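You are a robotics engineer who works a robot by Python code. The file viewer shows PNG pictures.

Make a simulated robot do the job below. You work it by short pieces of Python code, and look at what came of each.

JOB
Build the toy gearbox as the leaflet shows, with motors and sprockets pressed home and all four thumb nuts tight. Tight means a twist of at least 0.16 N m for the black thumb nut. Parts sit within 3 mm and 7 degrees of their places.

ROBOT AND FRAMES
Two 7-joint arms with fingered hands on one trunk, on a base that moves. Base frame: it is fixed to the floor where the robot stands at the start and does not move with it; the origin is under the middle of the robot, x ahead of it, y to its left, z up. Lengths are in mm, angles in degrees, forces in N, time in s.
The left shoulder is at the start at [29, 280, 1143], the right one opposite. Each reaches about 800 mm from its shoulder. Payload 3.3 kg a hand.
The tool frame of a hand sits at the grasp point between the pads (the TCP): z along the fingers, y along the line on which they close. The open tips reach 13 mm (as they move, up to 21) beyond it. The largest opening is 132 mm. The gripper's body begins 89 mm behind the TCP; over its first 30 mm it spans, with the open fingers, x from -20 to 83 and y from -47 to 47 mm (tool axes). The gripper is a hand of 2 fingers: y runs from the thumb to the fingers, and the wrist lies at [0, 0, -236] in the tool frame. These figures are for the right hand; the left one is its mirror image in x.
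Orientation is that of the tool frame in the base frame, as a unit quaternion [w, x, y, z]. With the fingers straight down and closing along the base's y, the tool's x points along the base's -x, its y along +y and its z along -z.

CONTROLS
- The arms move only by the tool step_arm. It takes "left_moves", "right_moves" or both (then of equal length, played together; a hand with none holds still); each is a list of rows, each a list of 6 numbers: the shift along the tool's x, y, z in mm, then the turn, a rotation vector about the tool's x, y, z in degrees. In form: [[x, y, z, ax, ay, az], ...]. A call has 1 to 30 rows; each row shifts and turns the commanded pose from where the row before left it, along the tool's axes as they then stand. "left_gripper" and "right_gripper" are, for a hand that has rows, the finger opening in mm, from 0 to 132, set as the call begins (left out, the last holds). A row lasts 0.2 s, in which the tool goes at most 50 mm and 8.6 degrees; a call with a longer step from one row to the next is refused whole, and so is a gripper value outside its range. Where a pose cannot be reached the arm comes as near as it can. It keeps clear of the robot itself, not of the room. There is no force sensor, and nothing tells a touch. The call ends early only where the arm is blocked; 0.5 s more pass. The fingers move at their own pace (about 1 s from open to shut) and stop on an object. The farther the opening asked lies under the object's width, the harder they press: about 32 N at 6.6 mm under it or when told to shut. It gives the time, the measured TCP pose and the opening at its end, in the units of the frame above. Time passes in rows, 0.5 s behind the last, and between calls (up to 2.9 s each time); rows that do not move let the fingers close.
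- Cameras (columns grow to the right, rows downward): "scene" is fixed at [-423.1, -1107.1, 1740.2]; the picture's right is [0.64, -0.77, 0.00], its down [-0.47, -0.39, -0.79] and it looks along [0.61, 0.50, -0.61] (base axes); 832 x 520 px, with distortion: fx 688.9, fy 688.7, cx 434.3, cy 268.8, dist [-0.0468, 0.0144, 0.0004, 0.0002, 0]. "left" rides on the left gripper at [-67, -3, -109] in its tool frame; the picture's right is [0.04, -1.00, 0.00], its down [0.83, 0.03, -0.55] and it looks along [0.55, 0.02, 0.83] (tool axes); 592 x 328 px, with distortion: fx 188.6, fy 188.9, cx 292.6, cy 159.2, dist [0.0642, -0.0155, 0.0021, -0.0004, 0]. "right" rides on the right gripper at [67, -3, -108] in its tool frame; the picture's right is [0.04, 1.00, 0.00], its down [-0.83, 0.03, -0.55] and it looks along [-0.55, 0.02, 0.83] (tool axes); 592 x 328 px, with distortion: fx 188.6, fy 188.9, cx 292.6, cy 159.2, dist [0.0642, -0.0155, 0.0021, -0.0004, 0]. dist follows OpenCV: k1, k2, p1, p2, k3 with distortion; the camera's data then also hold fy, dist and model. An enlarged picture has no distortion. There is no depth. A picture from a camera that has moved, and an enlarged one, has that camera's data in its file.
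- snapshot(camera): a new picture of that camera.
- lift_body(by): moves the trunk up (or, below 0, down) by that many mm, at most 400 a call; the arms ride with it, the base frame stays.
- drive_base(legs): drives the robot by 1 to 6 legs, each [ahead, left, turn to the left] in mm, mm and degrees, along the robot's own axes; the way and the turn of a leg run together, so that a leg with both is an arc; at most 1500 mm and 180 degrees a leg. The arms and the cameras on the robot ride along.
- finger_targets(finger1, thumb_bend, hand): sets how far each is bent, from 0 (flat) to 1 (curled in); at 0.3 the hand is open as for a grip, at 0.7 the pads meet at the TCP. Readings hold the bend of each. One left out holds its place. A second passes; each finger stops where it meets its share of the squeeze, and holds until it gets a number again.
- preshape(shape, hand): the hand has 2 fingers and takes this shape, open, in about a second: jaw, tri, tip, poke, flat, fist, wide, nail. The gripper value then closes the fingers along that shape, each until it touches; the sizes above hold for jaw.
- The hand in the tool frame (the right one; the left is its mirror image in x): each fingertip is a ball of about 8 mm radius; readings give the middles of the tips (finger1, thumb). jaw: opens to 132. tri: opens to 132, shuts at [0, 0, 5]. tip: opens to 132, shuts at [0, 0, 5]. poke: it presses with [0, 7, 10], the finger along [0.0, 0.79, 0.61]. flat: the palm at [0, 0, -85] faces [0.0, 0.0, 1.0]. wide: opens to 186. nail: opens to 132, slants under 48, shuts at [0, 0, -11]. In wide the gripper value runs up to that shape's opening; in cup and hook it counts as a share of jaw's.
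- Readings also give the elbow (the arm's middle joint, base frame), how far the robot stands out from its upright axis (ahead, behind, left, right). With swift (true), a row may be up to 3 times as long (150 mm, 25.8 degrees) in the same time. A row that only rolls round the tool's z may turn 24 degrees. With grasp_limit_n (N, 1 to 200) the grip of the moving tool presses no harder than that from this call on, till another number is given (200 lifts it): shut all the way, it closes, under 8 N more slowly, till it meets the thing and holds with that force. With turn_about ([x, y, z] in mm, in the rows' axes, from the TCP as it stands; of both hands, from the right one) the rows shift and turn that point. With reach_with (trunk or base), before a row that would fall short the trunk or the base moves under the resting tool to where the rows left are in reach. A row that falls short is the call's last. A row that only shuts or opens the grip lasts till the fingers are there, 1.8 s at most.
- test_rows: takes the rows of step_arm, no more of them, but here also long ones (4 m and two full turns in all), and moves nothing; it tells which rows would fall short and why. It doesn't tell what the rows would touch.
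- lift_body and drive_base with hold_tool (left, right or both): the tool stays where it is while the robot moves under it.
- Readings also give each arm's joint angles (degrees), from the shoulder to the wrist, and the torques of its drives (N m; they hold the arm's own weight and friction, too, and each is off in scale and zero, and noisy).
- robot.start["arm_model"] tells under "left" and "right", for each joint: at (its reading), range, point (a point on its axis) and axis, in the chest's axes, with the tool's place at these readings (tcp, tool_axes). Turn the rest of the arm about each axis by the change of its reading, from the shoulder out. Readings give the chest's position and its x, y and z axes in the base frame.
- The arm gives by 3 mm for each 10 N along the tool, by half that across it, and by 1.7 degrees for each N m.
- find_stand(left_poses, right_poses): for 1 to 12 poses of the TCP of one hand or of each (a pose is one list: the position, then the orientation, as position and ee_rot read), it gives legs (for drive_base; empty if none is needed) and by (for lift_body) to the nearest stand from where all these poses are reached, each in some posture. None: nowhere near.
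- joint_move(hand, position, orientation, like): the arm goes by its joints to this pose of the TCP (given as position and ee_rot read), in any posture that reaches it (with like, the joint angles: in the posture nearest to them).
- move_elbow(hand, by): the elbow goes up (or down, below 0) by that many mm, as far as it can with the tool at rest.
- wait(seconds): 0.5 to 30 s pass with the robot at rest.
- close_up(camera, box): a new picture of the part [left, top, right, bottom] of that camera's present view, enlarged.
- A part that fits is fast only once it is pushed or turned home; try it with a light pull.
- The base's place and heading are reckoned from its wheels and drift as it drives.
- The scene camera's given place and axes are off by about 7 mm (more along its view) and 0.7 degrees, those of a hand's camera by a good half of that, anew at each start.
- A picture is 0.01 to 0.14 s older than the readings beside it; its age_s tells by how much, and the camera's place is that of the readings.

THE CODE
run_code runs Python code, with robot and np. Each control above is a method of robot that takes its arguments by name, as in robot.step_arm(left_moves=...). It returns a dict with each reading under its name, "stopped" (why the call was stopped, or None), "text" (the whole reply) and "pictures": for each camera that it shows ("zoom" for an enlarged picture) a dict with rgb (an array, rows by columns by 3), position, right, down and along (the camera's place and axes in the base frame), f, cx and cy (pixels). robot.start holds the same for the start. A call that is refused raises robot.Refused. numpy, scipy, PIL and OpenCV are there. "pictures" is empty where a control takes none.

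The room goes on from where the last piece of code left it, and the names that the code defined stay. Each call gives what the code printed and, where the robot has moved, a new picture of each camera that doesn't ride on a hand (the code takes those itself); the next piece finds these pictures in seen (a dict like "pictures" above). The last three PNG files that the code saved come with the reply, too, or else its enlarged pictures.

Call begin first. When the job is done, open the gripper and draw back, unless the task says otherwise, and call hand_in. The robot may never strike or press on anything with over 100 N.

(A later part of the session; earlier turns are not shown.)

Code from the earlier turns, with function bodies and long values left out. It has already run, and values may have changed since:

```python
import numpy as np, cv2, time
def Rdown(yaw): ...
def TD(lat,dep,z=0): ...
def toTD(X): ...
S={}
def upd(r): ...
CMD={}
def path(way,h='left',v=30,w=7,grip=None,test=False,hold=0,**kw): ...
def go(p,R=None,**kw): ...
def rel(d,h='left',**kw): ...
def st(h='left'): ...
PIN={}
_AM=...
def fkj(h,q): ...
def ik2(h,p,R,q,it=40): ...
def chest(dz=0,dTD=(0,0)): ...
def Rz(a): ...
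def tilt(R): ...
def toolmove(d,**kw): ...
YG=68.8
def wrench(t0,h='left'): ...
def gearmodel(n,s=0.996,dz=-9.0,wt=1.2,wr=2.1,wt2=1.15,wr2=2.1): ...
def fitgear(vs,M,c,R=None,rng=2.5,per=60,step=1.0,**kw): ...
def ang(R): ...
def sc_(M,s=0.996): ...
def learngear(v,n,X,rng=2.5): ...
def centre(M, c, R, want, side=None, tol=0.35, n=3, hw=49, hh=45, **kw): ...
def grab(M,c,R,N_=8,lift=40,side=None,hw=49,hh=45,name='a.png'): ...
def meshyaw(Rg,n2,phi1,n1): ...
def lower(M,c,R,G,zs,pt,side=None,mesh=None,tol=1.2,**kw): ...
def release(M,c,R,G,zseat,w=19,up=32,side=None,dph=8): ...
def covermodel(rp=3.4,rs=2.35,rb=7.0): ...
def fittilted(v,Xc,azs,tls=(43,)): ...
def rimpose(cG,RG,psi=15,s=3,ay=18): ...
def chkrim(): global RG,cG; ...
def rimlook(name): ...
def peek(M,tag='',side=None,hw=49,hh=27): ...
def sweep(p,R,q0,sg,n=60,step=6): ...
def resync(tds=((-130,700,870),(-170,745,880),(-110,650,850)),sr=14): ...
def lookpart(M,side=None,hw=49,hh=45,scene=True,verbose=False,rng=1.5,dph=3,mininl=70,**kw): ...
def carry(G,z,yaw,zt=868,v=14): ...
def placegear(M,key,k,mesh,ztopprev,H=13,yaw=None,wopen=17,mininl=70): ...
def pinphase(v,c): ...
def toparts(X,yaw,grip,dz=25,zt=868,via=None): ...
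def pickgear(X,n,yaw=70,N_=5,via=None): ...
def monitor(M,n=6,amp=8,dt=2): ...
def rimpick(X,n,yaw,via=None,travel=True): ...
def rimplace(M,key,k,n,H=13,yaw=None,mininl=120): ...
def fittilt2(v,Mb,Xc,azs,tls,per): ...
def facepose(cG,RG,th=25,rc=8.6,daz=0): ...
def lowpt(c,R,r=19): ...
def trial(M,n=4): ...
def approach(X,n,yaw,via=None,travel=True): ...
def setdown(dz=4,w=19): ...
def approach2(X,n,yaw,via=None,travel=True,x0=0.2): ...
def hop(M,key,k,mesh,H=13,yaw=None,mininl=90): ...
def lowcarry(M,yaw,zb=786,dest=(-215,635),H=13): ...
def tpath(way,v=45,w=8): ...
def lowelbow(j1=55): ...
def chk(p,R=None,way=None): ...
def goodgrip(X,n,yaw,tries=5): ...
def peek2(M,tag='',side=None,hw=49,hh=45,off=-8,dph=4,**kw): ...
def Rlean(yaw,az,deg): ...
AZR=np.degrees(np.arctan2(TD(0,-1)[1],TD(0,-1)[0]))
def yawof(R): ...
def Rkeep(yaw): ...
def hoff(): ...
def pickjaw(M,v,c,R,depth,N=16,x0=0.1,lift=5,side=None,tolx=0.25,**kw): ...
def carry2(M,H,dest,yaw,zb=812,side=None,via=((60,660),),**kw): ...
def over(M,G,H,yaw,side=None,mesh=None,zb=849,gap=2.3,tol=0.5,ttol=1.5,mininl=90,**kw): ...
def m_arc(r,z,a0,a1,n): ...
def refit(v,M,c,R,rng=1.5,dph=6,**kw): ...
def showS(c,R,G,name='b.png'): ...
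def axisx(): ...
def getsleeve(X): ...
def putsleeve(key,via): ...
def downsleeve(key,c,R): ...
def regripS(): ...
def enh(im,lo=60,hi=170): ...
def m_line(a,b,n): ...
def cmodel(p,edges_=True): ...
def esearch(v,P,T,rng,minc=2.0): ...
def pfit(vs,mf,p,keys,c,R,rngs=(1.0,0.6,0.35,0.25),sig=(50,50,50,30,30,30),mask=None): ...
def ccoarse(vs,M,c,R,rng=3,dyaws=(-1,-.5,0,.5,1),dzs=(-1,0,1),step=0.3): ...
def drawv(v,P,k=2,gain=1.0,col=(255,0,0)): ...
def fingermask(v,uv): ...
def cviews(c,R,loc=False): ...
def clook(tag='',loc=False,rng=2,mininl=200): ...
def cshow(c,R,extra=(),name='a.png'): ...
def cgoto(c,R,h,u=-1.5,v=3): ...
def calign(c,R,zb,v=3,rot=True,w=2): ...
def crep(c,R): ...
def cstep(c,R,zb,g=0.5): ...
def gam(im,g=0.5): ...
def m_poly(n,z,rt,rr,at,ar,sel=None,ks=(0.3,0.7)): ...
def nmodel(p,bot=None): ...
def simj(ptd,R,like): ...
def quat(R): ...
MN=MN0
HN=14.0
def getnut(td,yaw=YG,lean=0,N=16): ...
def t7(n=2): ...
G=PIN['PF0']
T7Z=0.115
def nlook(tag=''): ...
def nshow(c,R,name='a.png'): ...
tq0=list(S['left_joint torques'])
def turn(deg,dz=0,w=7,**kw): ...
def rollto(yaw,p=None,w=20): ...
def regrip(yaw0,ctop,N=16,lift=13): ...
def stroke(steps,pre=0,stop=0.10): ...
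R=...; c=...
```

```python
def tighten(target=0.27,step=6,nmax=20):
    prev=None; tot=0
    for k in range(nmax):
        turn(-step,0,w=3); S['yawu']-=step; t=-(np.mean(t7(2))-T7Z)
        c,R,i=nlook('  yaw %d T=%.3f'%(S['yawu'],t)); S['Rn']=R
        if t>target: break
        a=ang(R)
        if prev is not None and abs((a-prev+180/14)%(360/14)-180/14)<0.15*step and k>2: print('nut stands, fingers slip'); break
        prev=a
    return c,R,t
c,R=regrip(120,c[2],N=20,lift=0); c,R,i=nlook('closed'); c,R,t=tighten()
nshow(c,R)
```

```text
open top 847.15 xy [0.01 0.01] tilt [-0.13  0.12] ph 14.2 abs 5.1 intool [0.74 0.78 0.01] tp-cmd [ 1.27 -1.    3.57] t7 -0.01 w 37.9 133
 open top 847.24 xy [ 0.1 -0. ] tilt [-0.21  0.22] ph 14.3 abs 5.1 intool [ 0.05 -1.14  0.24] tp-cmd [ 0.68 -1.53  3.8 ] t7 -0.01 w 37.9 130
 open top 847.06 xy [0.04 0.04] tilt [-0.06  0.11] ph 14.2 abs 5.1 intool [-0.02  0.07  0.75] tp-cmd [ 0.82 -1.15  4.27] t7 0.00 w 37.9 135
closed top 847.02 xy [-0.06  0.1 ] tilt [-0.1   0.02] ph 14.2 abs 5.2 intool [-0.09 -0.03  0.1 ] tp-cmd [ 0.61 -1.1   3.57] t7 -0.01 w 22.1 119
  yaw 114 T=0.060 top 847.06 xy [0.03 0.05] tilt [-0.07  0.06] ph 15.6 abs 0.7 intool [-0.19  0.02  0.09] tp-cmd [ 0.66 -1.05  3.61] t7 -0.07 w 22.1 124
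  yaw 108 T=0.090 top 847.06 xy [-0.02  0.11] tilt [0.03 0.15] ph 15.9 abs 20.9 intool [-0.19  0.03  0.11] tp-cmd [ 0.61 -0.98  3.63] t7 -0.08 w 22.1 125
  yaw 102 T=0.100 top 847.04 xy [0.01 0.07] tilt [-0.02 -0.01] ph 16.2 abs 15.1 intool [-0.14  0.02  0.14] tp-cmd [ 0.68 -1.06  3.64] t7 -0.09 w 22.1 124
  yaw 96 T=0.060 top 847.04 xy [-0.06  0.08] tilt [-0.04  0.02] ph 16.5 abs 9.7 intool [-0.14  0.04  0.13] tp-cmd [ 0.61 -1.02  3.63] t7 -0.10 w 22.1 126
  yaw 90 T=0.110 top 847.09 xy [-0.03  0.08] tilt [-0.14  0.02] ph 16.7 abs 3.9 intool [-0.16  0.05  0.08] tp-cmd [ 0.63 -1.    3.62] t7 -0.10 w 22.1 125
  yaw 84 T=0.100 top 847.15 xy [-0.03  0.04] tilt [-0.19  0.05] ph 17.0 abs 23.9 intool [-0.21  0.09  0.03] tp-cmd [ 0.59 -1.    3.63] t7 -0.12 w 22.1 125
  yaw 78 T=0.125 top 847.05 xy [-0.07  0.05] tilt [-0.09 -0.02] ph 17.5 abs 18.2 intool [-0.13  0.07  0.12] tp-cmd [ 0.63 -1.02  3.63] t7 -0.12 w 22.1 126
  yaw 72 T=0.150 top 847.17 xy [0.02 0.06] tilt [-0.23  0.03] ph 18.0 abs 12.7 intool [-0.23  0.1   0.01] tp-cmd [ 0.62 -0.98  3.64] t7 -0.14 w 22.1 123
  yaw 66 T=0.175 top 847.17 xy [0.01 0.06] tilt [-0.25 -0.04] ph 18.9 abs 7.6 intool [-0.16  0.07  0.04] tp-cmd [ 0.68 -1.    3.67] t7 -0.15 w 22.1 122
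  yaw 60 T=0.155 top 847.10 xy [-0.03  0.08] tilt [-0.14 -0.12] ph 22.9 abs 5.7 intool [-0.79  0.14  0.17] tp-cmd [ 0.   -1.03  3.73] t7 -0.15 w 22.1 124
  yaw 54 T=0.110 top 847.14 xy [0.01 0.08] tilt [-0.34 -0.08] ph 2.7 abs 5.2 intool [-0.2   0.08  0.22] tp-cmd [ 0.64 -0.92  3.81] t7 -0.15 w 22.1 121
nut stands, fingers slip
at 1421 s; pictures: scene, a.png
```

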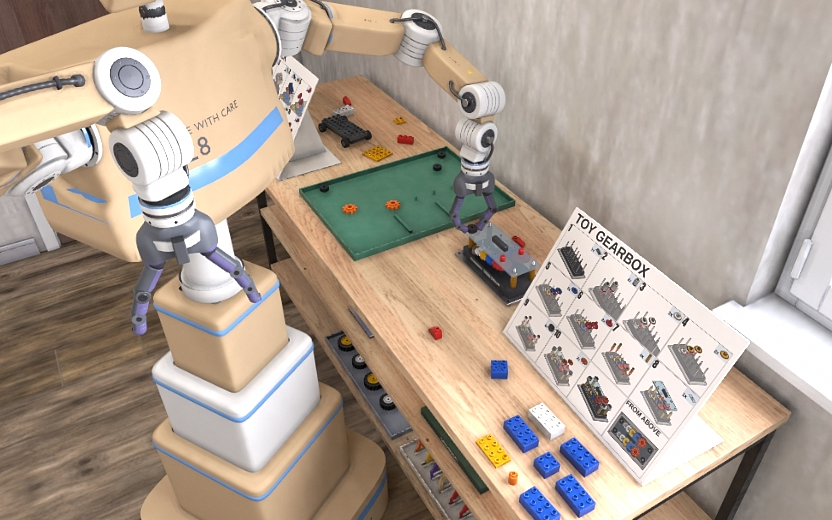

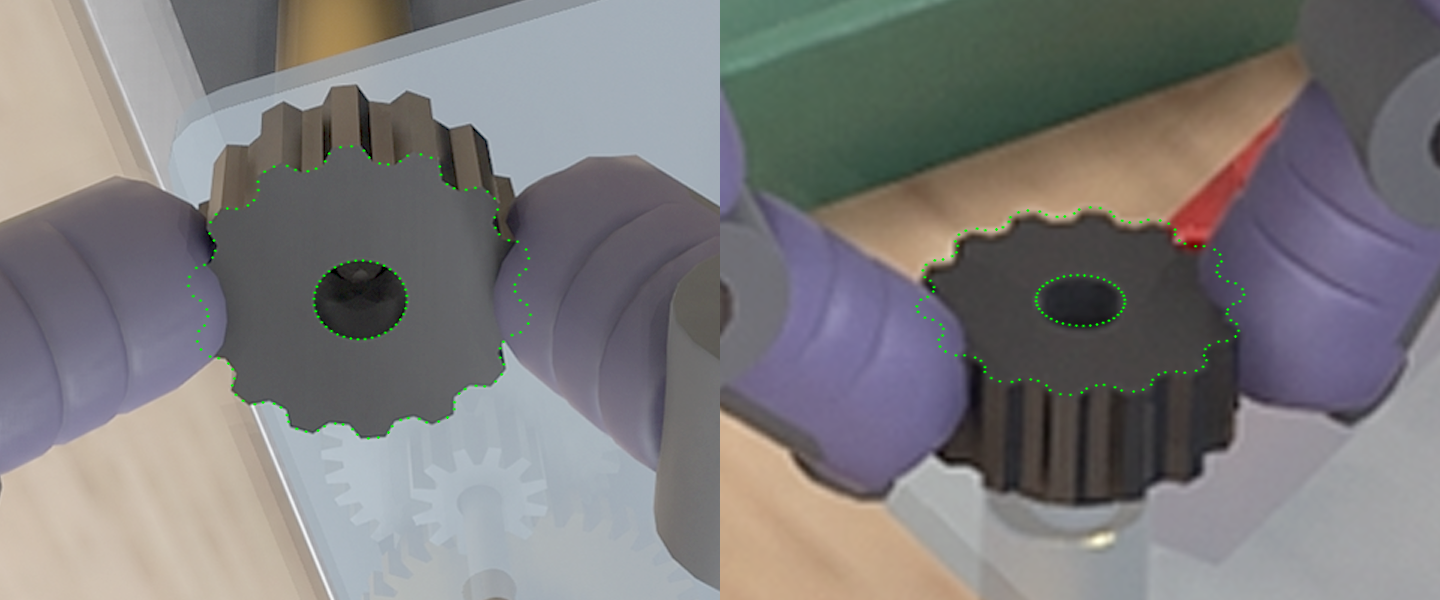

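```python
c,R=regrip(120,c[2],N=40,lift=0); c,R,i=nlook('closed'); c,R,t=tighten(0.25)
nshow(c,R)
```

```text
open top 847.10 xy [ 0.06 -0.  ] tilt [-0.22  0.14] ph 15.0 abs 6.0 intool [-0.1   0.02 -0.39] tp-cmd [ 1.   -0.8   3.74] t7 -0.01 w 36.4 133
closed top 846.83 xy [-0.03  0.09] tilt [-0.04  0.  ] ph 15.1 abs 6.0 intool [ 0.01  0.5  -0.91] tp-cmd [ 1.35 -0.47  2.96] t7 0.03 w 21.1 123
  yaw 114 T=0.160 top 846.99 xy [0.07 0.04] tilt [-0.1   0.13] ph 19.3 abs 4.7 intool [-0.09  0.53 -1.04] tp-cmd [ 1.4  -0.44  2.99] t7 -0.12 w 21.0 120
  yaw 108 T=0.180 top 847.13 xy [0.08 0.07] tilt [-0.2   0.13] ph 19.8 abs 24.9 intool [-0.16  0.57 -1.12] tp-cmd [ 1.37 -0.33  3.04] t7 -0.17 w 21.0 124
  yaw 102 T=0.160 top 847.17 xy [0.06 0.03] tilt [-0.22  0.14] ph 20.0 abs 19.4 intool [-0.23  0.55 -1.09] tp-cmd [ 1.29 -0.35  3.11] t7 -0.17 w 21.1 122
  yaw 96 T=0.165 top 847.13 xy [-0.02  0.03] tilt [-0.19  0.02] ph 19.0 abs 12.1 intool [ 0.03  0.53 -1.23] tp-cmd [ 1.43 -0.48  2.93] t7 -0.12 w 20.9 123
  yaw 90 T=0.195 top 847.16 xy [0.04 0.02] tilt [-0.26  0.09] ph 21.0 abs 8.2 intool [-0.01  0.55 -1.03] tp-cmd [ 1.46 -0.46  3.16] t7 -0.20 w 20.9 121
  yaw 84 T=0.235 top 847.20 xy [0.05 0.05] tilt [-0.28  0.09] ph 21.6 abs 2.6 intool [ 0.02  0.43 -1.01] tp-cmd [ 1.46 -0.56  3.22] t7 -0.23 w 20.8 122
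  yaw 78 T=0.215 top 847.10 xy [0.01 0.07] tilt [-0.14 -0.01] ph 22.0 abs 23.1 intool [ 0.05  0.47 -0.91] tp-cmd [ 1.47 -0.5   3.21] t7 -0.23 w 20.8 122
  yaw 72 T=0.255 top 847.19 xy [0.11 0.05] tilt [-0.29  0.  ] ph 22.6 abs 17.7 intool [ 0.21  0.39 -0.93] tp-cmd [ 1.72 -0.6   3.3 ] t7 -0.24 w 20.8 123
at 1441 s; pictures: scene, a.png
```

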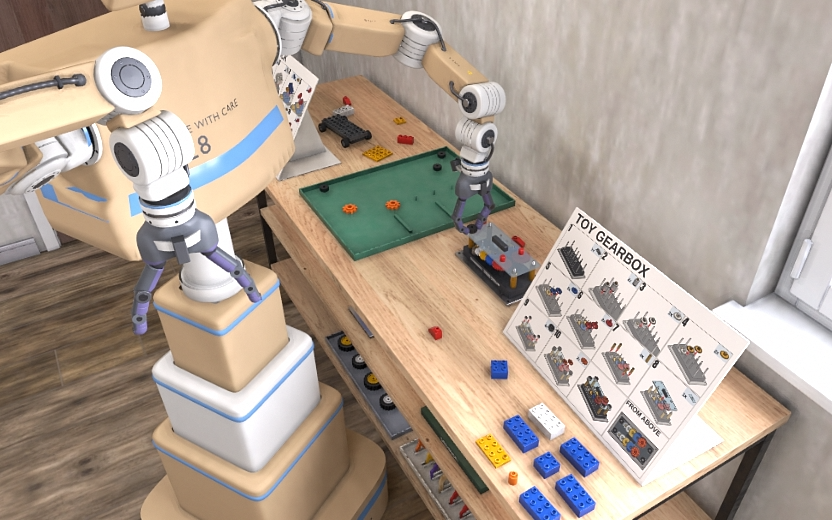

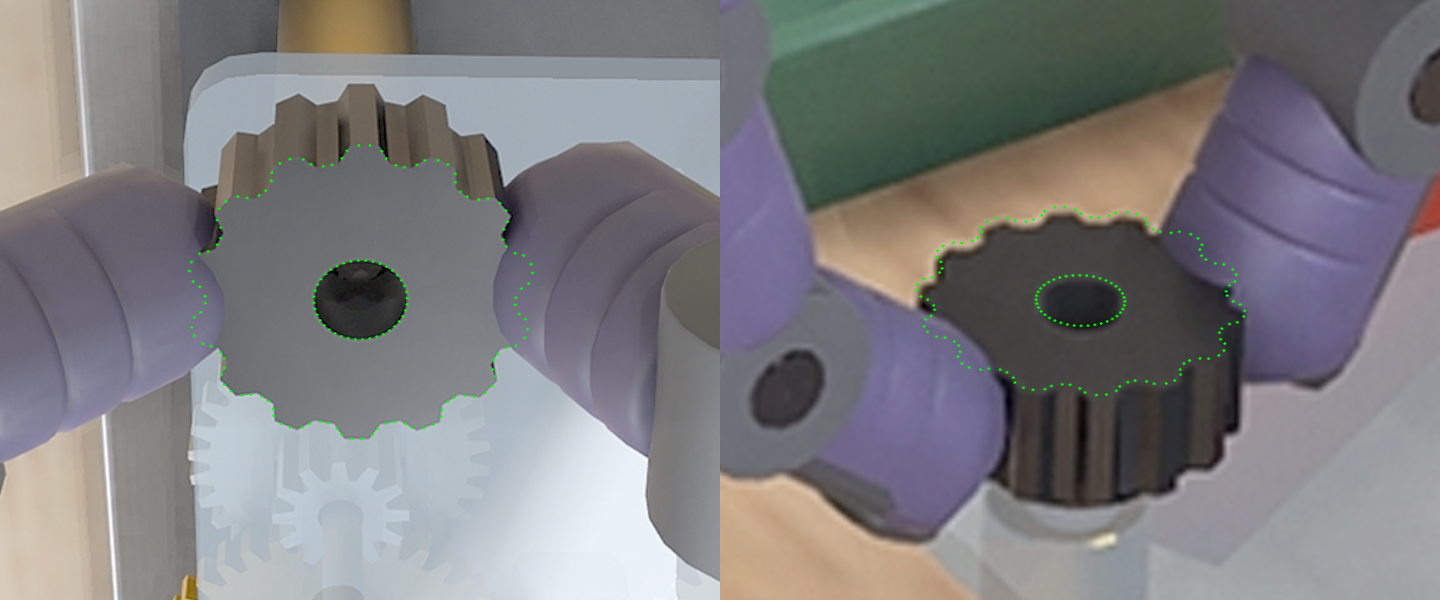

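```python
c,R,t=tighten(0.0)
def yerr(): return (yawof(S['wz'][1]['tR'])-yawof(CMD['left'][1])+180)%360-180
y1=yerr(); j1=S['left_joint angles'][6]; print('held',t7(4))
toolmove([0,0,0],grip=36); c,R,i=nlook('released'); print('yaw err held %.2f, released %.2f'%(y1,yerr()),j1,S['left_joint angles'][6],t7(4))
NUT={'PF0':(c.copy(),ang(R),t)}
rel([0,0,25],v=8)
ok=getnut((315.2,548.7))
```

```text
yaw 66 T=0.260 top 847.16 xy [0.04 0.07] tilt [-0.27 -0.04] ph 23.4 abs 12.5 intool [ 0.08  0.54 -0.83] tp-cmd [ 1.51 -0.44  3.36] t7 -0.27 w 20.8 123
held [-0.15, -0.15, -0.16, -0.15]
released top 846.93 xy [-0.1   0.08] tilt [-0.11 -0.  ] ph 24.8 abs 13.5 intool [-0.4   0.03 -0.54] tp-cmd [ 0.92 -0.97  3.42] t7 -0.01 w 37.4 142
yaw err held 0.29, released -0.19 -15.9 -16.3 [0.11, 0.12, 0.12, 0.12]
left p [ 652.4 -338.2  890.8] TD [-97.21 728.39 890.8 ] yaw 68.4 err [-0.57  3.17  2.8   0.25  0.03 -0.4 ] w 37.4 q [48.0, 65.8, -57.9, 89.0, -82.1, -15.9, -14.8] chz 1314.5 t 1452.2
every row is in reach
left p [624.8 113.  798. ] TD [317.96 549.58 798.  ] yaw 68.4 err [ 1.77  2.3   2.7   0.09  0.06 -0.4 ] w 39.3 q [-6.9, 84.1, -121.7, 98.4, 39.8, -12.3, -38.3] chz 1311.8 t 1456.5
[315.17 549.24 778.25] [-0.18 -0.07] {'n': 150, 'inl': 146, 'med': 0.014}
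want [ 0.2 -0.2 -0.1]
down [-0.12  0.06 -0.59] tilt [-0.27  0.06] 146 w 39.3 [[-0.1, 26.6, 4.9], [0.5, -28.7, 4.5]] t 1459.1
closed [-0.43 -0.11 -1.17] tilt [-0.23 -0.29] 132 w 21.9 [[0.2, 17.5, 5.4], [-0.5, -18.9, 4.3]] t 1461.5
lifted [-0.45 -0.11 -1.19] tilt [-0.21 -0.36] 132 w 21.9 [[0.2, 17.5, 5.4], [-0.5, -18.9, 4.3]] t 1462.7
tested [-0.46 -0.11 -1.2 ] tilt [-0.02 -0.62] 132 w 21.9 [[0.2, 17.5, 5.4], [-0.5, -18.9, 4.3]] t 1465.1
True
at 1465 s; pictures: scene, c.png
```

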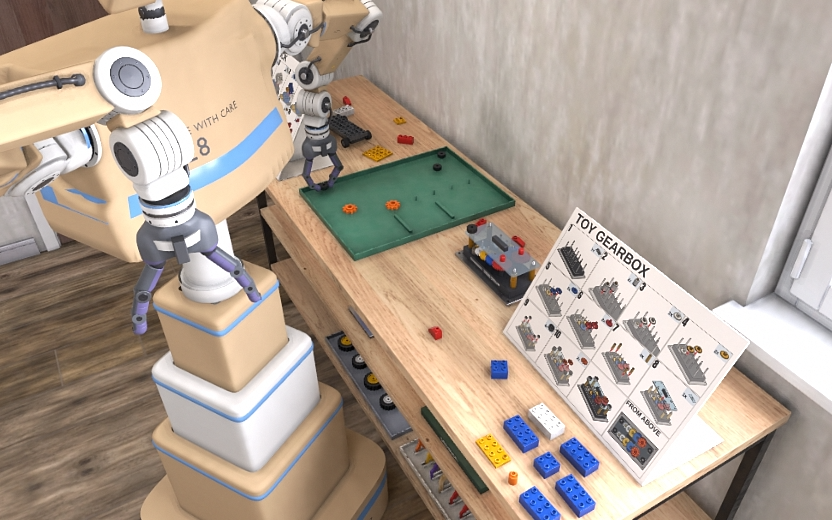

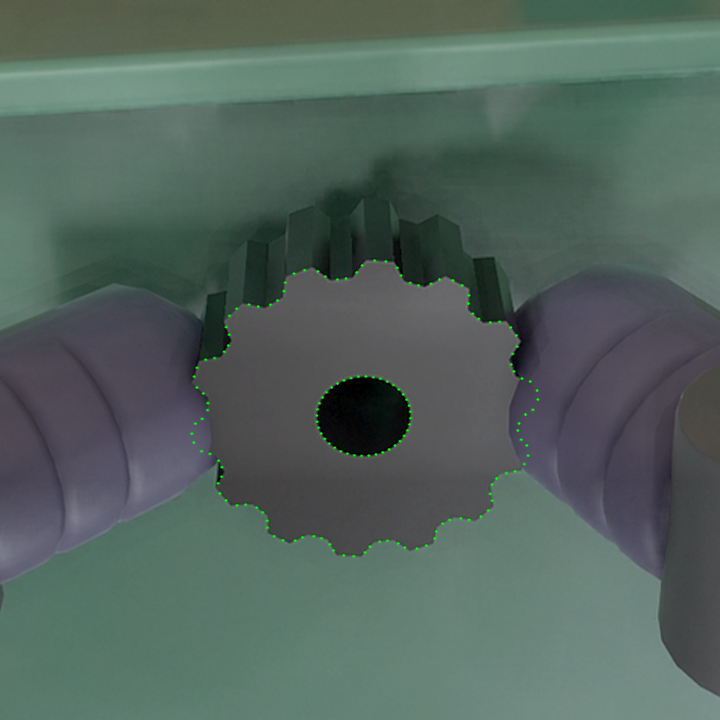

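```python
def syncview():
    z=S['wz'][1]; CMD['left']=(z['tp'].copy(),z['tR'].copy()); S['off']=np.zeros(3)
def startnut(key,yaw0,via):
    global G
    G=PIN[key]
    ok=carry2(MN,HN,(-60,670),yaw0,zb=795,via=via,off=-3); print(ok); assert ok
    c,R=over(MN,G,HN,yaw0,zb=856,gap=2.0,tol=0.65,ttol=0.8,mininl=90); syncview(); S['yawu']=yawof(CMD['left'][1])
    for k,dz in enumerate((2.5,2.5,1.2,1.0,0.8,0.8)):
        off=G[:2]-(c+R@[0,0,-HN])[:2]
        rel(np.r_[off*0.5,-dz],v=1.5); c,R,i=nlook('dn%d'%k); give=c[2]-(CMD['left'][0][2]+0.8)
        assert np.abs(tilt(R)).max()<3 and i['inl']>90
        if give>1.3: break
    print('give',give); assert c[2]<851.6
    S['Rn']=R; c,R,t=stroke([60,60,60]); st(); nshow(c,R); return c,R
c,R=startnut('PB1',135,((120,640),))
```

```text
carried [-0.52 -0.42 -0.81] tilt [0.36 0.32] 133 w 22.8 [[0.4, 18.7, 4.5], [-0.5, -18.9, 4.3]] t 1470.6
left p [ 610.1 -281.4  811.2] TD [-58.1  669.35 811.2 ] yaw 134.5 err [ 0.03  2.01  3.4   0.    0.   -0.54] w 22.8 q [41.1, 68.6, -75.6, 98.3, -59.4, -20.5, 55.7] chz 1313.2 t 1470.6
True
Traceback (most recent call last):
  File "code168", line 16, in <module>
    c,R=startnut('PB1',135,((120,640),))
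        ~~~~~~~~^^^^^^^^^^^^^^^^^^^^^^^^
  File "code168", line 8, in startnut
    c,R=over(MN,G,HN,yaw0,zb=856,gap=2.0,tol=0.65,ttol=0.8,mininl=90); syncview(); S['yawu']=yawof(CMD['left'][1])
        ~~~~^^^^^^^^^^^^^^^^^^^^^^^^^^^^^^^^^^^^^^^^^^^^^^^^^^^^^^^^^
  File "code126", line 24, in over
    cpath([(np.r_[p[:2],zt],None),(np.r_[G[:2]-o[:2],zt],Rn)],v=16,w=6)
    ~~~~~^^^^^^^^^^^^^^^^^^^^^^^^^^^^^^^^^^^^^^^^^^^^^^^^^^^^^^^^^^^^^^
  File "code111", line 8, in chk
    if not t.startswith('every'): raise RuntimeError(t)
                                  ^^^^^^^^^^^^^^^^^^^^^
RuntimeError: left hand would fall short: row 8 (row 8: joint 3 at its end (1 is at the shoulder); short by 12.0 mm and 0.0 degrees; another posture of the arm reaches the last pose; with reach_with the robot looks for a place from which the rows are in reach)
left fingertips at the last pose, as now bent (base frame): [[610.0, -554.0, 868.0], [636.0, -528.0, 868.0]]
at 1471 s; pictures: scene, c.png
```

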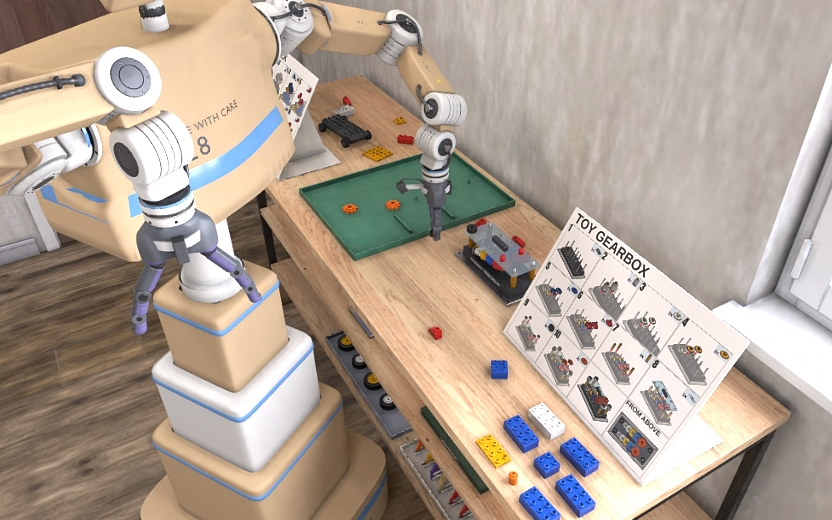

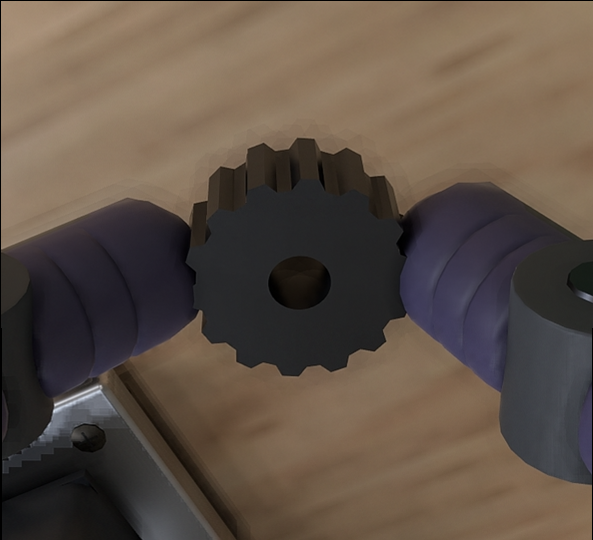

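```python
def pose7(p,R): return [float(x) for x in p]+quat(R)
P1=[pose7(np.r_[PIN['PB1'][:2],z],Rdown(y)) for z in (846,872) for y in (135,-45)]
P2_=[pose7(TD(304.6,913.2,779),Rlean(160,AZR,8)),pose7(TD(250,865,779),Rdown(160))]
for nm,PP in (('PB1',P1),('far nuts',P2_),('all',P1+P2_)):
    r=robot.find_stand(left_poses=PP); print(nm,r['text'][:400])
o,Rc=chest(); sh=o+Rc@fkj('left',np.array(S['left_joint angles']))[2][1]; print('shoulder',toTD(sh))
for nm,wp in (('PB1',np.r_[PIN['PB1'][:2],846+236]),('PF1',np.r_[PIN['PF1'][:2],846+236]),('PB1 lean',TD(-292+30,768+14,824+234)),('n1',TD(304.6,913.2-33,779+234)),('n2',TD(250,865,779+236)),('n3',TD(302,786,779+236))):
    print(nm,[round(float(np.linalg.norm(wp-sh+[0,0,dz]))) for dz in (0,50,100,150,200)])
print({k:S[k] for k in S if 'stand' in k or 'base' in k or 'out' in k})
```

```text
PB1 legs: [[75.0, 0.0, 0.0]]
by: -200.0
far nuts legs: [[0.0, 75.0, 0.0]]
by: -300.0
all legs: [[0.0, 75.0, 0.0], [0.0, 0.0, -15.0]]
by: -200.0
shoulder [  65.28  405.25 1313.25]
PB1 [565, 547, 532, 522, 517]
PF1 [534, 514, 498, 488, 482]
PB1 lean [561, 540, 523, 510, 502]
n1 [611, 588, 568, 553, 541]
n2 [578, 554, 534, 517, 505]
n3 [538, 512, 490, 472, 459]
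{'stands out': [356.0, 294.0, 607.0, 530.0], "left joints allow a turn about the tool's z of": [230.0, -120.0], "right joints allow a turn about the tool's z of": [50.0, -290.0], 'left hand out of reach, approached as far as the arm can': 'row 1'}
at 1471 s; pictures: scene
```

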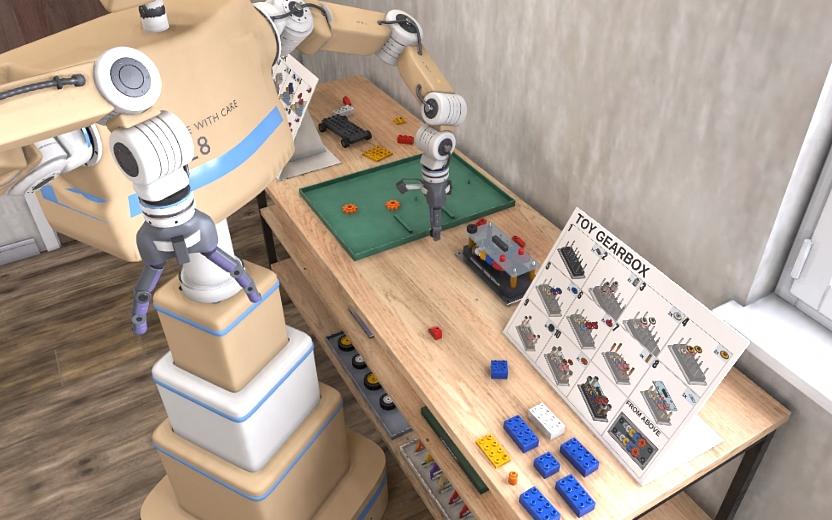

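```python
o,Rc=chest(); rg=_AM['left'][5]
def bestq(p,R,dz,seeds=([60,40,-80,50,-65,-5,0],[30,70,-60,70,-50,0,0],[10,85,-100,50,0,20,0],[70,30,-110,40,-55,10,0])):
    out=[]
    for s in seeds:
        q=np.array(s,float); q[6]=np.clip(yawof(R)-85,-160,160)
        q,e,pts=ik2('left',Rc.T@(p-o-[0,0,dz]),Rc.T@R,q,it=80)
        if e<0.3: out.append((round(float(np.minimum(q-rg[:,0],rg[:,1]-q)[:6].min())),np.round(q).astype(int).tolist()))
    return max(out) if out else None
for dz in (-60,-100,-140):
    print('trunk',dz)
    for nm,p,R in (('PB1',np.r_[PIN['PB1'][:2],847],Rdown(135)),('PB1hi',np.r_[PIN['PB1'][:2],872],Rdown(135)),('PF1',np.r_[PIN['PF1'][:2],847],Rdown(135)),('PB0',np.r_[PIN['PB0'][:2],847],Rdown(135)),('mid',TD(-100,730,888),Rdown(YG)),('n1',TD(304.6,913.2,779),Rlean(160,AZR,8)),('n1 15',TD(304.6,913.2,779),Rlean(160,AZR+20,15)),('n2',TD(250,865,779),Rlean(160,AZR,8))):
        print('  ',nm,bestq(p,R,dz))
```

```text
trunk -60
   PB1 (4, [69, 20, -8, 6, -46, -70, -27])
   PB1hi (-1, [85, 14, -148, 20, -54, 51, 60])
   PF1 (13, [83, 22, -110, 36, -71, 14, 52])
   PB0 (15, [83, 60, -104, 74, -69, 2, 50])
   mid (7, [87, 70, -100, 97, -77, -3, -5])
   n1 None
   n1 15 (25, [17, 76, -104, 27, -1, 35, 62])
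   n2 (52, [7, 88, -78, 54, -16, 26, 50])
trunk -100
   PB1 (1, [89, 15, -146, 24, -57, 48, 59])
   PB1hi (3, [90, 15, -144, 21, -64, 49, 53])
   PF1 (8, [88, 26, -107, 42, -76, 11, 53])
   PB0 (8, [88, 62, -103, 78, -76, 2, 51])
   mid (-1, [93, 71, -98, 100, -85, 0, -3])
   n1 None
   n1 15 (40, [31, 88, -107, 43, -11, 30, 51])
   n2 (52, [24, 95, -91, 62, -21, 25, 48])
trunk -140
   PB1 (3, [92, 15, -144, 22, -66, 49, 51])
   PB1hi (3, [96, 15, -144, 24, -69, 49, 50])
   PF1 (3, [93, 27, -105, 46, -81, 11, 54])
   PB0 (1, [94, 63, -101, 80, -83, 3, 52])
   mid (-8, [99, 71, -96, 101, -92, 3, -2])
   n1 (20, [28, 83, -99, 22, -24, 52, 39])
   n1 15 (49, [13, 96, -84, 51, -18, 28, 47])
   n2 (45, [38, 102, -93, 66, -33, 23, 40])
at 1471 s; pictures: none, as the robot has not moved
```

```python
for nm,p,R in (('PF1',np.r_[PIN['PF1'][:2],847],Rdown(135)),('PF1 hi',np.r_[PIN['PF1'][:2],872],Rdown(135)),('PF1 -45',np.r_[PIN['PF1'][:2],847],Rdown(-45))): print(nm,bestq(p,R,0))
for dl in (60,90,120): print('shift',dl,bestq(np.r_[PIN['PB1'][:2],847]+TD(dl,0),Rdown(135),0),bestq(np.r_[PIN['PB1'][:2],872]+TD(dl,0),Rdown(135),0))
Gp=PIN['PF1']; p=CMD['left'][0]
print(tpath([(np.r_[p[:2],870],None),(np.r_[Gp[:2],870],None),(np.r_[Gp[:2],845],None)]+[(np.r_[Gp[:2],845],Rdown(y)) for y in (75,15,-45)],w=20))
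```

```text
PF1 (17, [75, 12, -129, 19, -57, 32, 56])
PF1 hi (19, [78, 17, -116, 25, -65, 21, 50])
PF1 -45 (17, [75, 12, -129, 19, -57, 32, -124])
shift 60 (23, [75, 25, -118, 25, -60, 23, 44]) (20, [79, 30, -114, 35, -64, 17, 45])
shift 90 (23, [76, 37, -111, 44, -61, 12, 47]) (19, [79, 40, -109, 50, -65, 9, 48])
shift 120 (23, [75, 45, -107, 55, -61, 6, 48]) (19, [78, 47, -106, 59, -65, 5, 49])
every row is in reach
at 1471 s; pictures: scene
```

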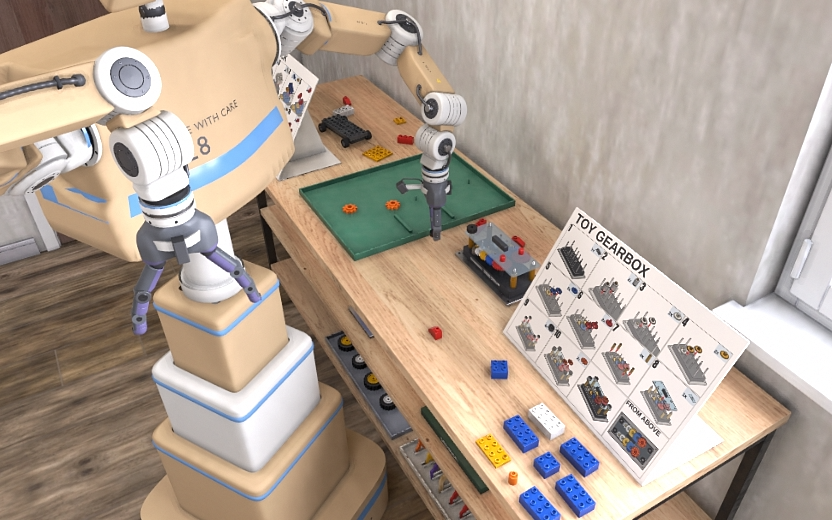

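```python
def startnut(key,yaw0,via=None):
    global G
    G=PIN[key]
    if via is not None: ok=carry2(MN,HN,(-60,670),yaw0,zb=795,via=via,off=-3); print(ok); assert ok
    c,R=over(MN,G,HN,yaw0,zb=856,gap=2.0,tol=0.65,ttol=0.8,mininl=90); syncview(); S['yawu']=yawof(CMD['left'][1])
    for k,dz in enumerate((2.5,2.5,1.2,1.0,0.8,0.8)):
        off=G[:2]-(c+R@[0,0,-HN])[:2]
        rel(np.r_[off*0.5,-dz],v=1.5); c,R,i=nlook('dn%d'%k); give=c[2]-(CMD['left'][0][2]+0.8)
        assert np.abs(tilt(R)).max()<3 and i['inl']>90
        if give>1.3: break
    print('give',give); assert c[2]<851.6
    S['Rn']=R; c,R,t=stroke([60,60,60]); st(); nshow(c,R); return c,R
c,R=startnut('PF1',135)
```

```text
{'n': 138, 'inl': 132, 'med': 0.01} in tool [-0.85 -0.12 -0.21] tp-cmd [-0.42 -1.13  2.72] w 21.3
part-goal lat -0.43 dep -1.53 z 16.78 tilt [-0.47 -0.11]
{'n': 137, 'inl': 129, 'med': 0.012} in tool [-0.85 -0.11 -0.2 ] tp-cmd [-0.49 -1.5   1.72] w 21.3
part-goal lat -0.03 dep -0.43 z 0.99 tilt [-0.21  0.21]
dn0 top 853.64 xy [ 0.04 -0.05] tilt [-0.27  0.2 ] ph 19.3 abs 25.5 intool [-0.85 -0.11 -0.19] tp-cmd [ 0.11  0.11 -0.18] t7 -0.01 w 21.3 130
dn1 top 852.16 xy [0.12 0.29] tilt [-0.28  0.22] ph 19.3 abs 25.5 intool [-0.85 -0.11 -0.17] tp-cmd [0.24 0.41 0.85] t7 0.00 w 21.3 130
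dn2 top 851.09 xy [ 0.2  -0.08] tilt [-0.07  0.26] ph 19.3 abs 25.5 intool [-0.69 -0.18 -0.24] tp-cmd [ 0.42 -0.02  0.91] t7 0.00 w 21.3 129
dn3 top 851.13 xy [ 0.26 -0.08] tilt [-0.09  0.3 ] ph 19.3 abs 25.5 intool [-1.05 -0.38 -0.9 ] tp-cmd [0.25 0.14 1.29] t7 -0.01 w 21.2 131
give 1.3914373792042625
  torques [-0.04, -0.01, -0.04]
  yaw -45 top 850.57 xy [ 0.08 -0.27] tilt [ 0.16 -0.02] ph 24.4 abs 4.6 intool [-0.84 -0.72 -0.89] tp-cmd [0.28 0.29 1.24] t7 -0.03 w 20.4 126
left p [ 577.3 -523.7  849.4] TD [-297.19  720.57  849.4 ] yaw -45.5 err [ 0.47 -0.79  0.96 -0.29  0.19 -0.35] w 20.4 q [79.5, 19.3, -128.9, 35.9, -53.2, 25.6, -116.8] chz 1315.6 t 1489.3
at 1489 s; pictures: scene, b.png, a.png
```

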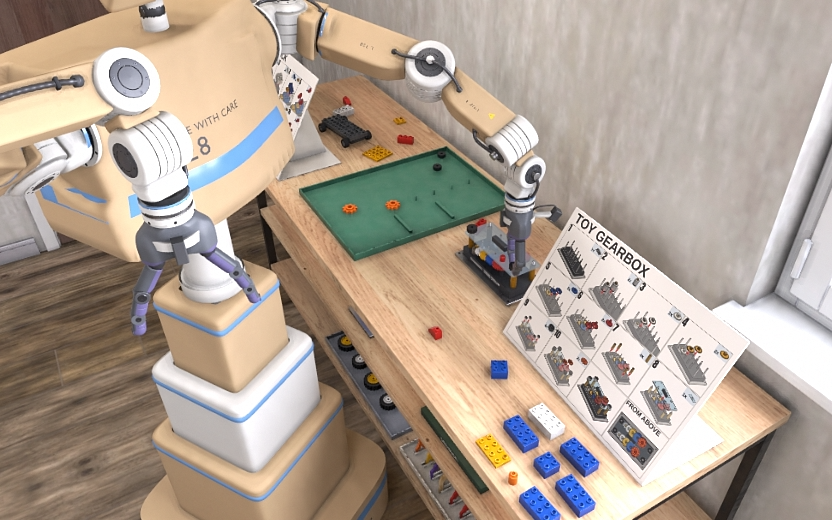

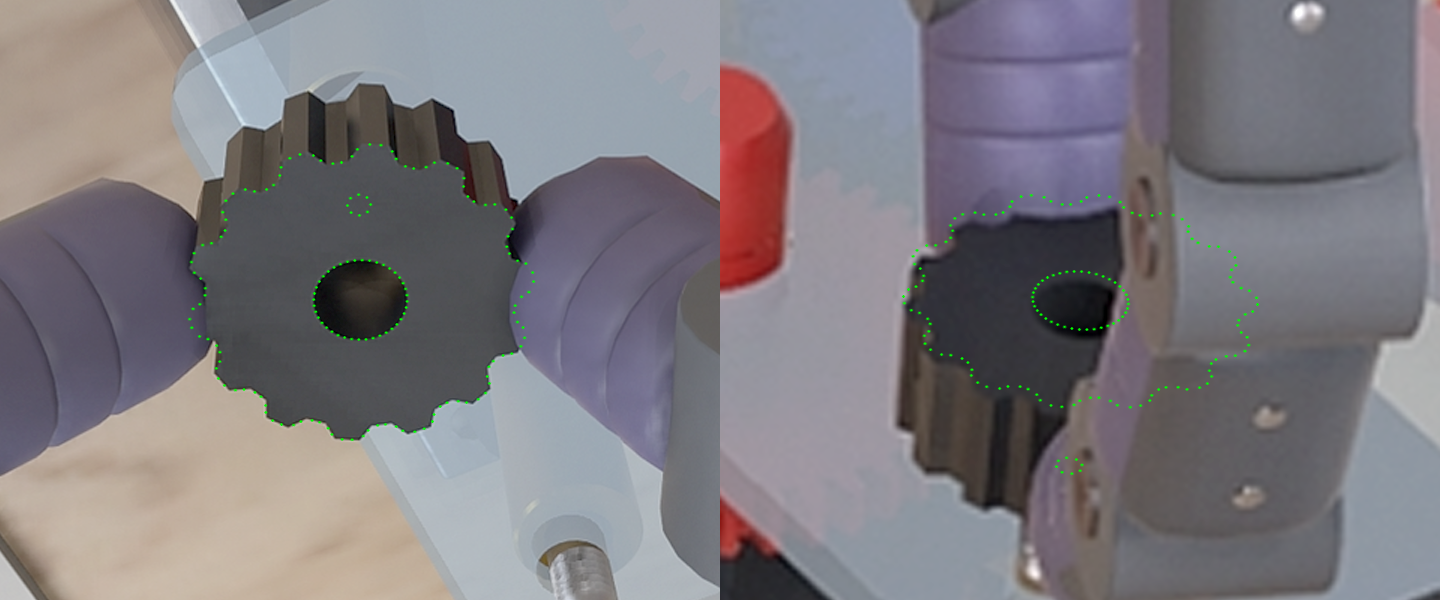

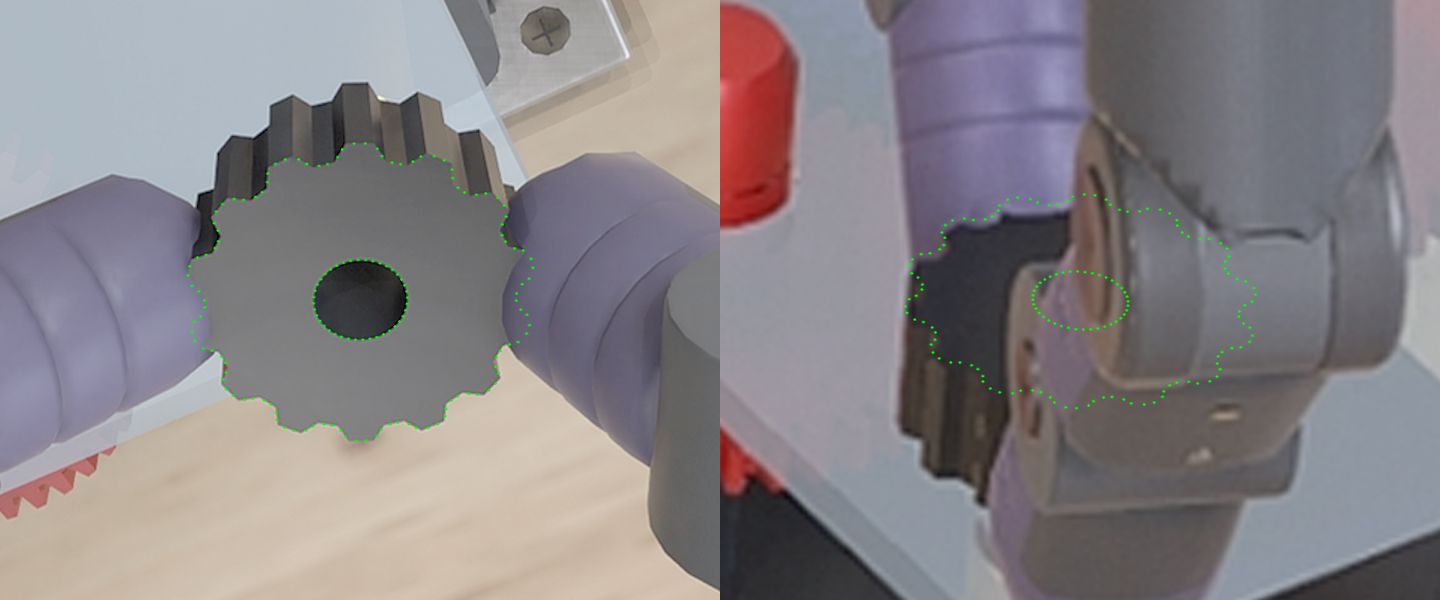

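```python
import io,contextlib
def rundown(c,yaw0,lift=8,nmax=10):
    for k in range(nmax):
        with contextlib.redirect_stdout(io.StringIO()): c,R=regrip(yaw0,c[2],N=18,lift=lift)
        c0=c.copy(); c,R,t=stroke([60,60,60],pre=0.3,stop=0.085)
        if t<-0.085 and c[2]<847.9: return c,R
        assert c[2]<c0[2]+0.1 and np.abs(tilt(R)).max()<2
    raise RuntimeError('not seated')
def finish(c,key,yaw0,lift=8,target=0.25):
    for k in range(3):
        with contextlib.redirect_stdout(io.StringIO()): c,R=regrip(yaw0,c[2],N=40,lift=lift)
        c,R,t=tighten(target,step=9,nmax=14)
        if t>target-0.02: break
    y1=yerr(); tt=-(np.mean(t7(3))-T7Z); nshow(c,R)
    NUT[key]=(c.copy(),ang(R),tt); return c,R,y1,tt
c,R=rundown(c,135)
c,R,y1,tt=finish(c,'PF1',135); print(S['yawu'],tt); st()
```

```text
torques [-0.04, -0.04, -0.03]
  yaw -45 top 850.25 xy [ 0.04 -0.14] tilt [ 0.08 -0.22] ph 1.1 abs 7.1 intool [ 0.42 -0.32  0.31] tp-cmd [ 2.43 -1.02  2.04] t7 -0.01 w 19.4 122
  torques [-0.03, -0.04, -0.04]
  yaw -45 top 849.75 xy [ 0.03 -0.23] tilt [ 0.08 -0.2 ] ph 2.6 abs 8.7 intool [-0.35 -0.2   0.09] tp-cmd [ 2.96 -0.01  2.6 ] t7 -0.01 w 20.6 123
  torques [-0.04, -0.06, -0.07]
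  yaw -45 top 849.26 xy [-0.01 -0.27] tilt [ 0.11 -0.21] ph 3.4 abs 9.2 intool [-0.23 -0.48 -0.02] tp-cmd [2.99 0.11 2.66] t7 -0.03 w 18.1 125
  torques [-0.06, -0.04, 0.03]
  yaw -45 top 848.73 xy [ 0.05 -0.29] tilt [ 0.09 -0.13] ph 3.7 abs 9.6 intool [-0.16 -0.19  0.04] tp-cmd [ 3.22 -0.28  3.14] t7 0.00 w 19.2 124
  torques [-0.01, -0.06, -0.04]
  yaw -45 top 848.18 xy [ 0.03 -0.25] tilt [ 0.1  -0.15] ph 4.3 abs 10.0 intool [-0.44 -0.7   0.56] tp-cmd [ 2.64 -0.35  3.74] t7 -0.01 w 19.4 122
  torques [-0.04, -0.04, -0.04]
  yaw -45 top 847.72 xy [ 0.08 -0.29] tilt [ 0.14 -0.09] ph 4.5 abs 10.1 intool [-0.29 -0.82  0.01] tp-cmd [3.15 0.24 4.4 ] t7 -0.01 w 19.4 122
  torques [-0.03, -0.06, -0.09]
  yaw -45 top 847.18 xy [ 0.14 -0.27] tilt [ 0.09 -0.11] ph 5.7 abs 11.2 intool [ 0.   -0.34 -0.26] tp-cmd [ 3.24 -0.4   5.02] t7 -0.06 w 20.5 122
  torques [-0.15]
  yaw 75 top 847.00 xy [ 0.15 -0.15] tilt [0.03 0.11] ph 11.8 abs 8.7 intool [ 1.2  -0.56 -0.09] tp-cmd [ 4.1  -0.24  5.1 ] t7 -0.12 w 20.1 127
  yaw 126 T=0.165 top 847.10 xy [ 0.29 -0.1 ] tilt [0.05 0.18] ph 8.9 abs 5.6 intool [ 0.12  0.1  -1.07] tp-cmd [ 3.77 -0.36  4.98] t7 -0.14 w 22.7 123
  yaw 117 T=0.190 top 847.11 xy [ 0.28 -0.17] tilt [-0.04  0.2 ] ph 9.7 abs 23.3 intool [-0.15  0.   -1.03] tp-cmd [ 3.5  -0.29  5.03] t7 -0.18 w 22.6 120
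  yaw 108 T=0.165 top 847.07 xy [ 0.19 -0.24] tilt [-0.07  0.11] ph 10.3 abs 14.9 intool [-0.09  0.02 -1.25] tp-cmd [ 3.46 -0.39  4.77] t7 -0.20 w 22.6 126
  yaw 99 T=0.215 top 847.09 xy [ 0.2  -0.18] tilt [-0.03  0.12] ph 11.1 abs 6.8 intool [-0.03 -0.   -0.96] tp-cmd [ 3.51 -0.37  5.08] t7 -0.22 w 22.6 120
  yaw 90 T=0.240 top 847.03 xy [ 0.18 -0.15] tilt [-0.02  0.08] ph 12.1 abs 24.7 intool [ 0.1  -0.05 -1.09] tp-cmd [ 3.6  -0.44  4.89] t7 -0.23 w 22.6 121
  yaw 81 T=0.245 top 847.01 xy [ 0.23 -0.15] tilt [0.03 0.13] ph 12.6 abs 16.3 intool [ 0.12 -0.04 -0.89] tp-cmd [ 3.67 -0.42  5.08] t7 -0.24 w 22.6 123
  yaw 72 T=0.295 top 846.99 xy [ 0.22 -0.2 ] tilt [-0.06  0.06] ph 13.6 abs 8.3 intool [ 0.12 -0.07 -1.08] tp-cmd [ 3.67 -0.51  4.86] t7 -0.28 w 22.6 123
72 0.2783333333333333
left p [ 577.2 -523.6  845.6] TD [-297.13  720.44  845.6 ] yaw 71.9 err [ 0.61  3.62  4.55 -0.23  0.12 -0.14] w 22.6 q [79.7, 18.4, -132.3, 35.6, -50.7, 28.0, 2.8] chz 1313.9 t 1647.0
at 1647 s; pictures: scene, a.png
```

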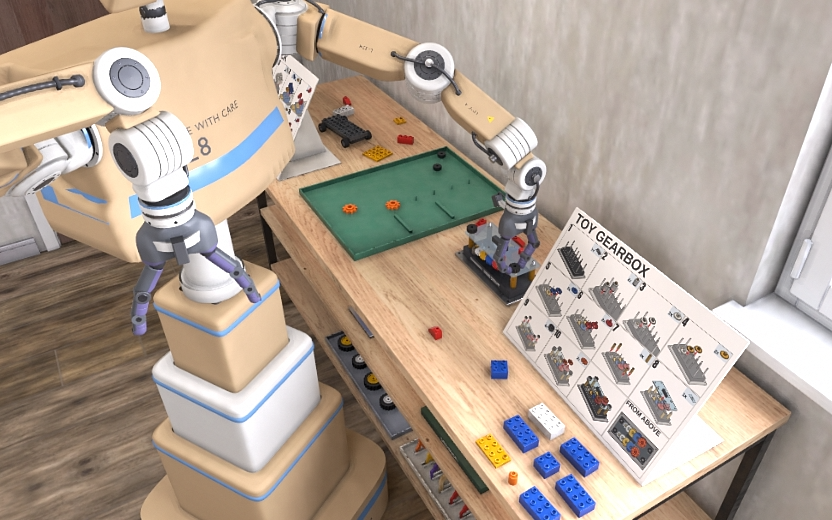

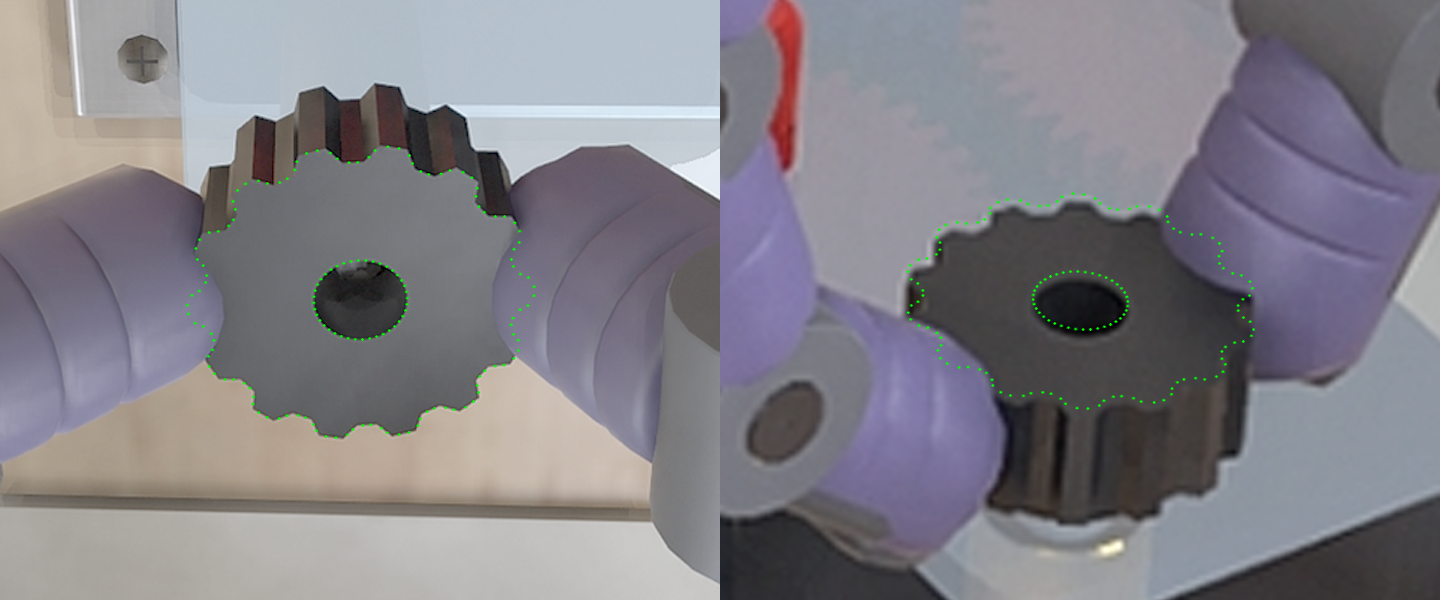

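```python
def letgo(y1=None):
    toolmove([0,0,0],grip=36); c,R,i=nlook('released'); 
    if y1 is not None: print('spring-back %.2f deg'%(y1-yerr()),t7(2))
    rel([0,0,8],v=4); rel([0,0,17],v=8); nlook('above'); syncview(); return c,R
c,R=letgo(y1)
ok=getnut((250,865.5),yaw=160,lean=8)
```

```text
released top 847.00 xy [ 0.26 -0.17] tilt [-0.08  0.12] ph 15.0 abs 9.1 intool [ 0.21 -0.53 -0.44] tp-cmd [ 3.78 -0.94  5.51] t7 -0.01 w 36.7 137
spring-back 0.51 deg [0.11, 0.13]
above top 872.08 xy [0.8  1.02] tilt [-1.79 -5.79] ph 25.2 abs 19.4 intool [-0.98 -1.32 -1.03] tp-cmd [ 3.11 -0.5   5.01] t7 0.03 w 36.8 20
left p [ 652.6 -339.2  888. ] TD [-98.09 728.92 888.  ] yaw 68.8 err [-0.37  2.17 -0.   -0.03  0.25  0.01] w 36.8 q [44.8, 64.9, -53.4, 87.9, -83.1, -17.2, -15.9] chz 1313.7 t 1657.1
every row is in reach
left p [899.6 -56.6 794.5] TD [251.47 865.59 794.5 ] yaw 160.0 err [ 0.58  1.36 -0.8  -0.02 -0.03  0.02] w 38.3 q [10.7, 76.2, -83.9, 37.6, -13.7, 30.4, 49.1] chz 1315.4 t 1662.3
[250.61 864.91 779.01] [-0.04  0.  ] {'n': 149, 'inl': 140, 'med': 0.011}
want [ 0.87 -0.2  -0.05]
down [ 0.63 -0.92  0.01] tilt [-0.06  0.1 ] 146 w 38.9 [[0.3, 26.7, 4.9], [0.7, -27.9, 4.4]] t 1665.2
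down [ 0.86 -0.05  0.11] tilt [-0.05  0.18] 144 w 38.9 [[0.3, 26.7, 4.9], [0.7, -27.9, 4.4]] t 1666.2
closed [ 0.8   0.45 -0.88] tilt [-0.34  0.25] 127 w 22.0 [[-0.2, 18.1, 3.8], [0.4, -17.2, 3.5]] t 1667.9
lifted [ 0.84  0.46 -0.83] tilt [-0.26  0.03] 126 w 22.0 [[-0.2, 18.1, 3.8], [0.4, -17.2, 3.5]] t 1669.3
tested [ 0.84  0.46 -0.84] tilt [-0.28  0.21] 125 w 22.0 [[-0.2, 18.1, 3.8], [0.4, -17.2, 3.5]] t 1671.5
True
at 1672 s; pictures: scene, c.png
```

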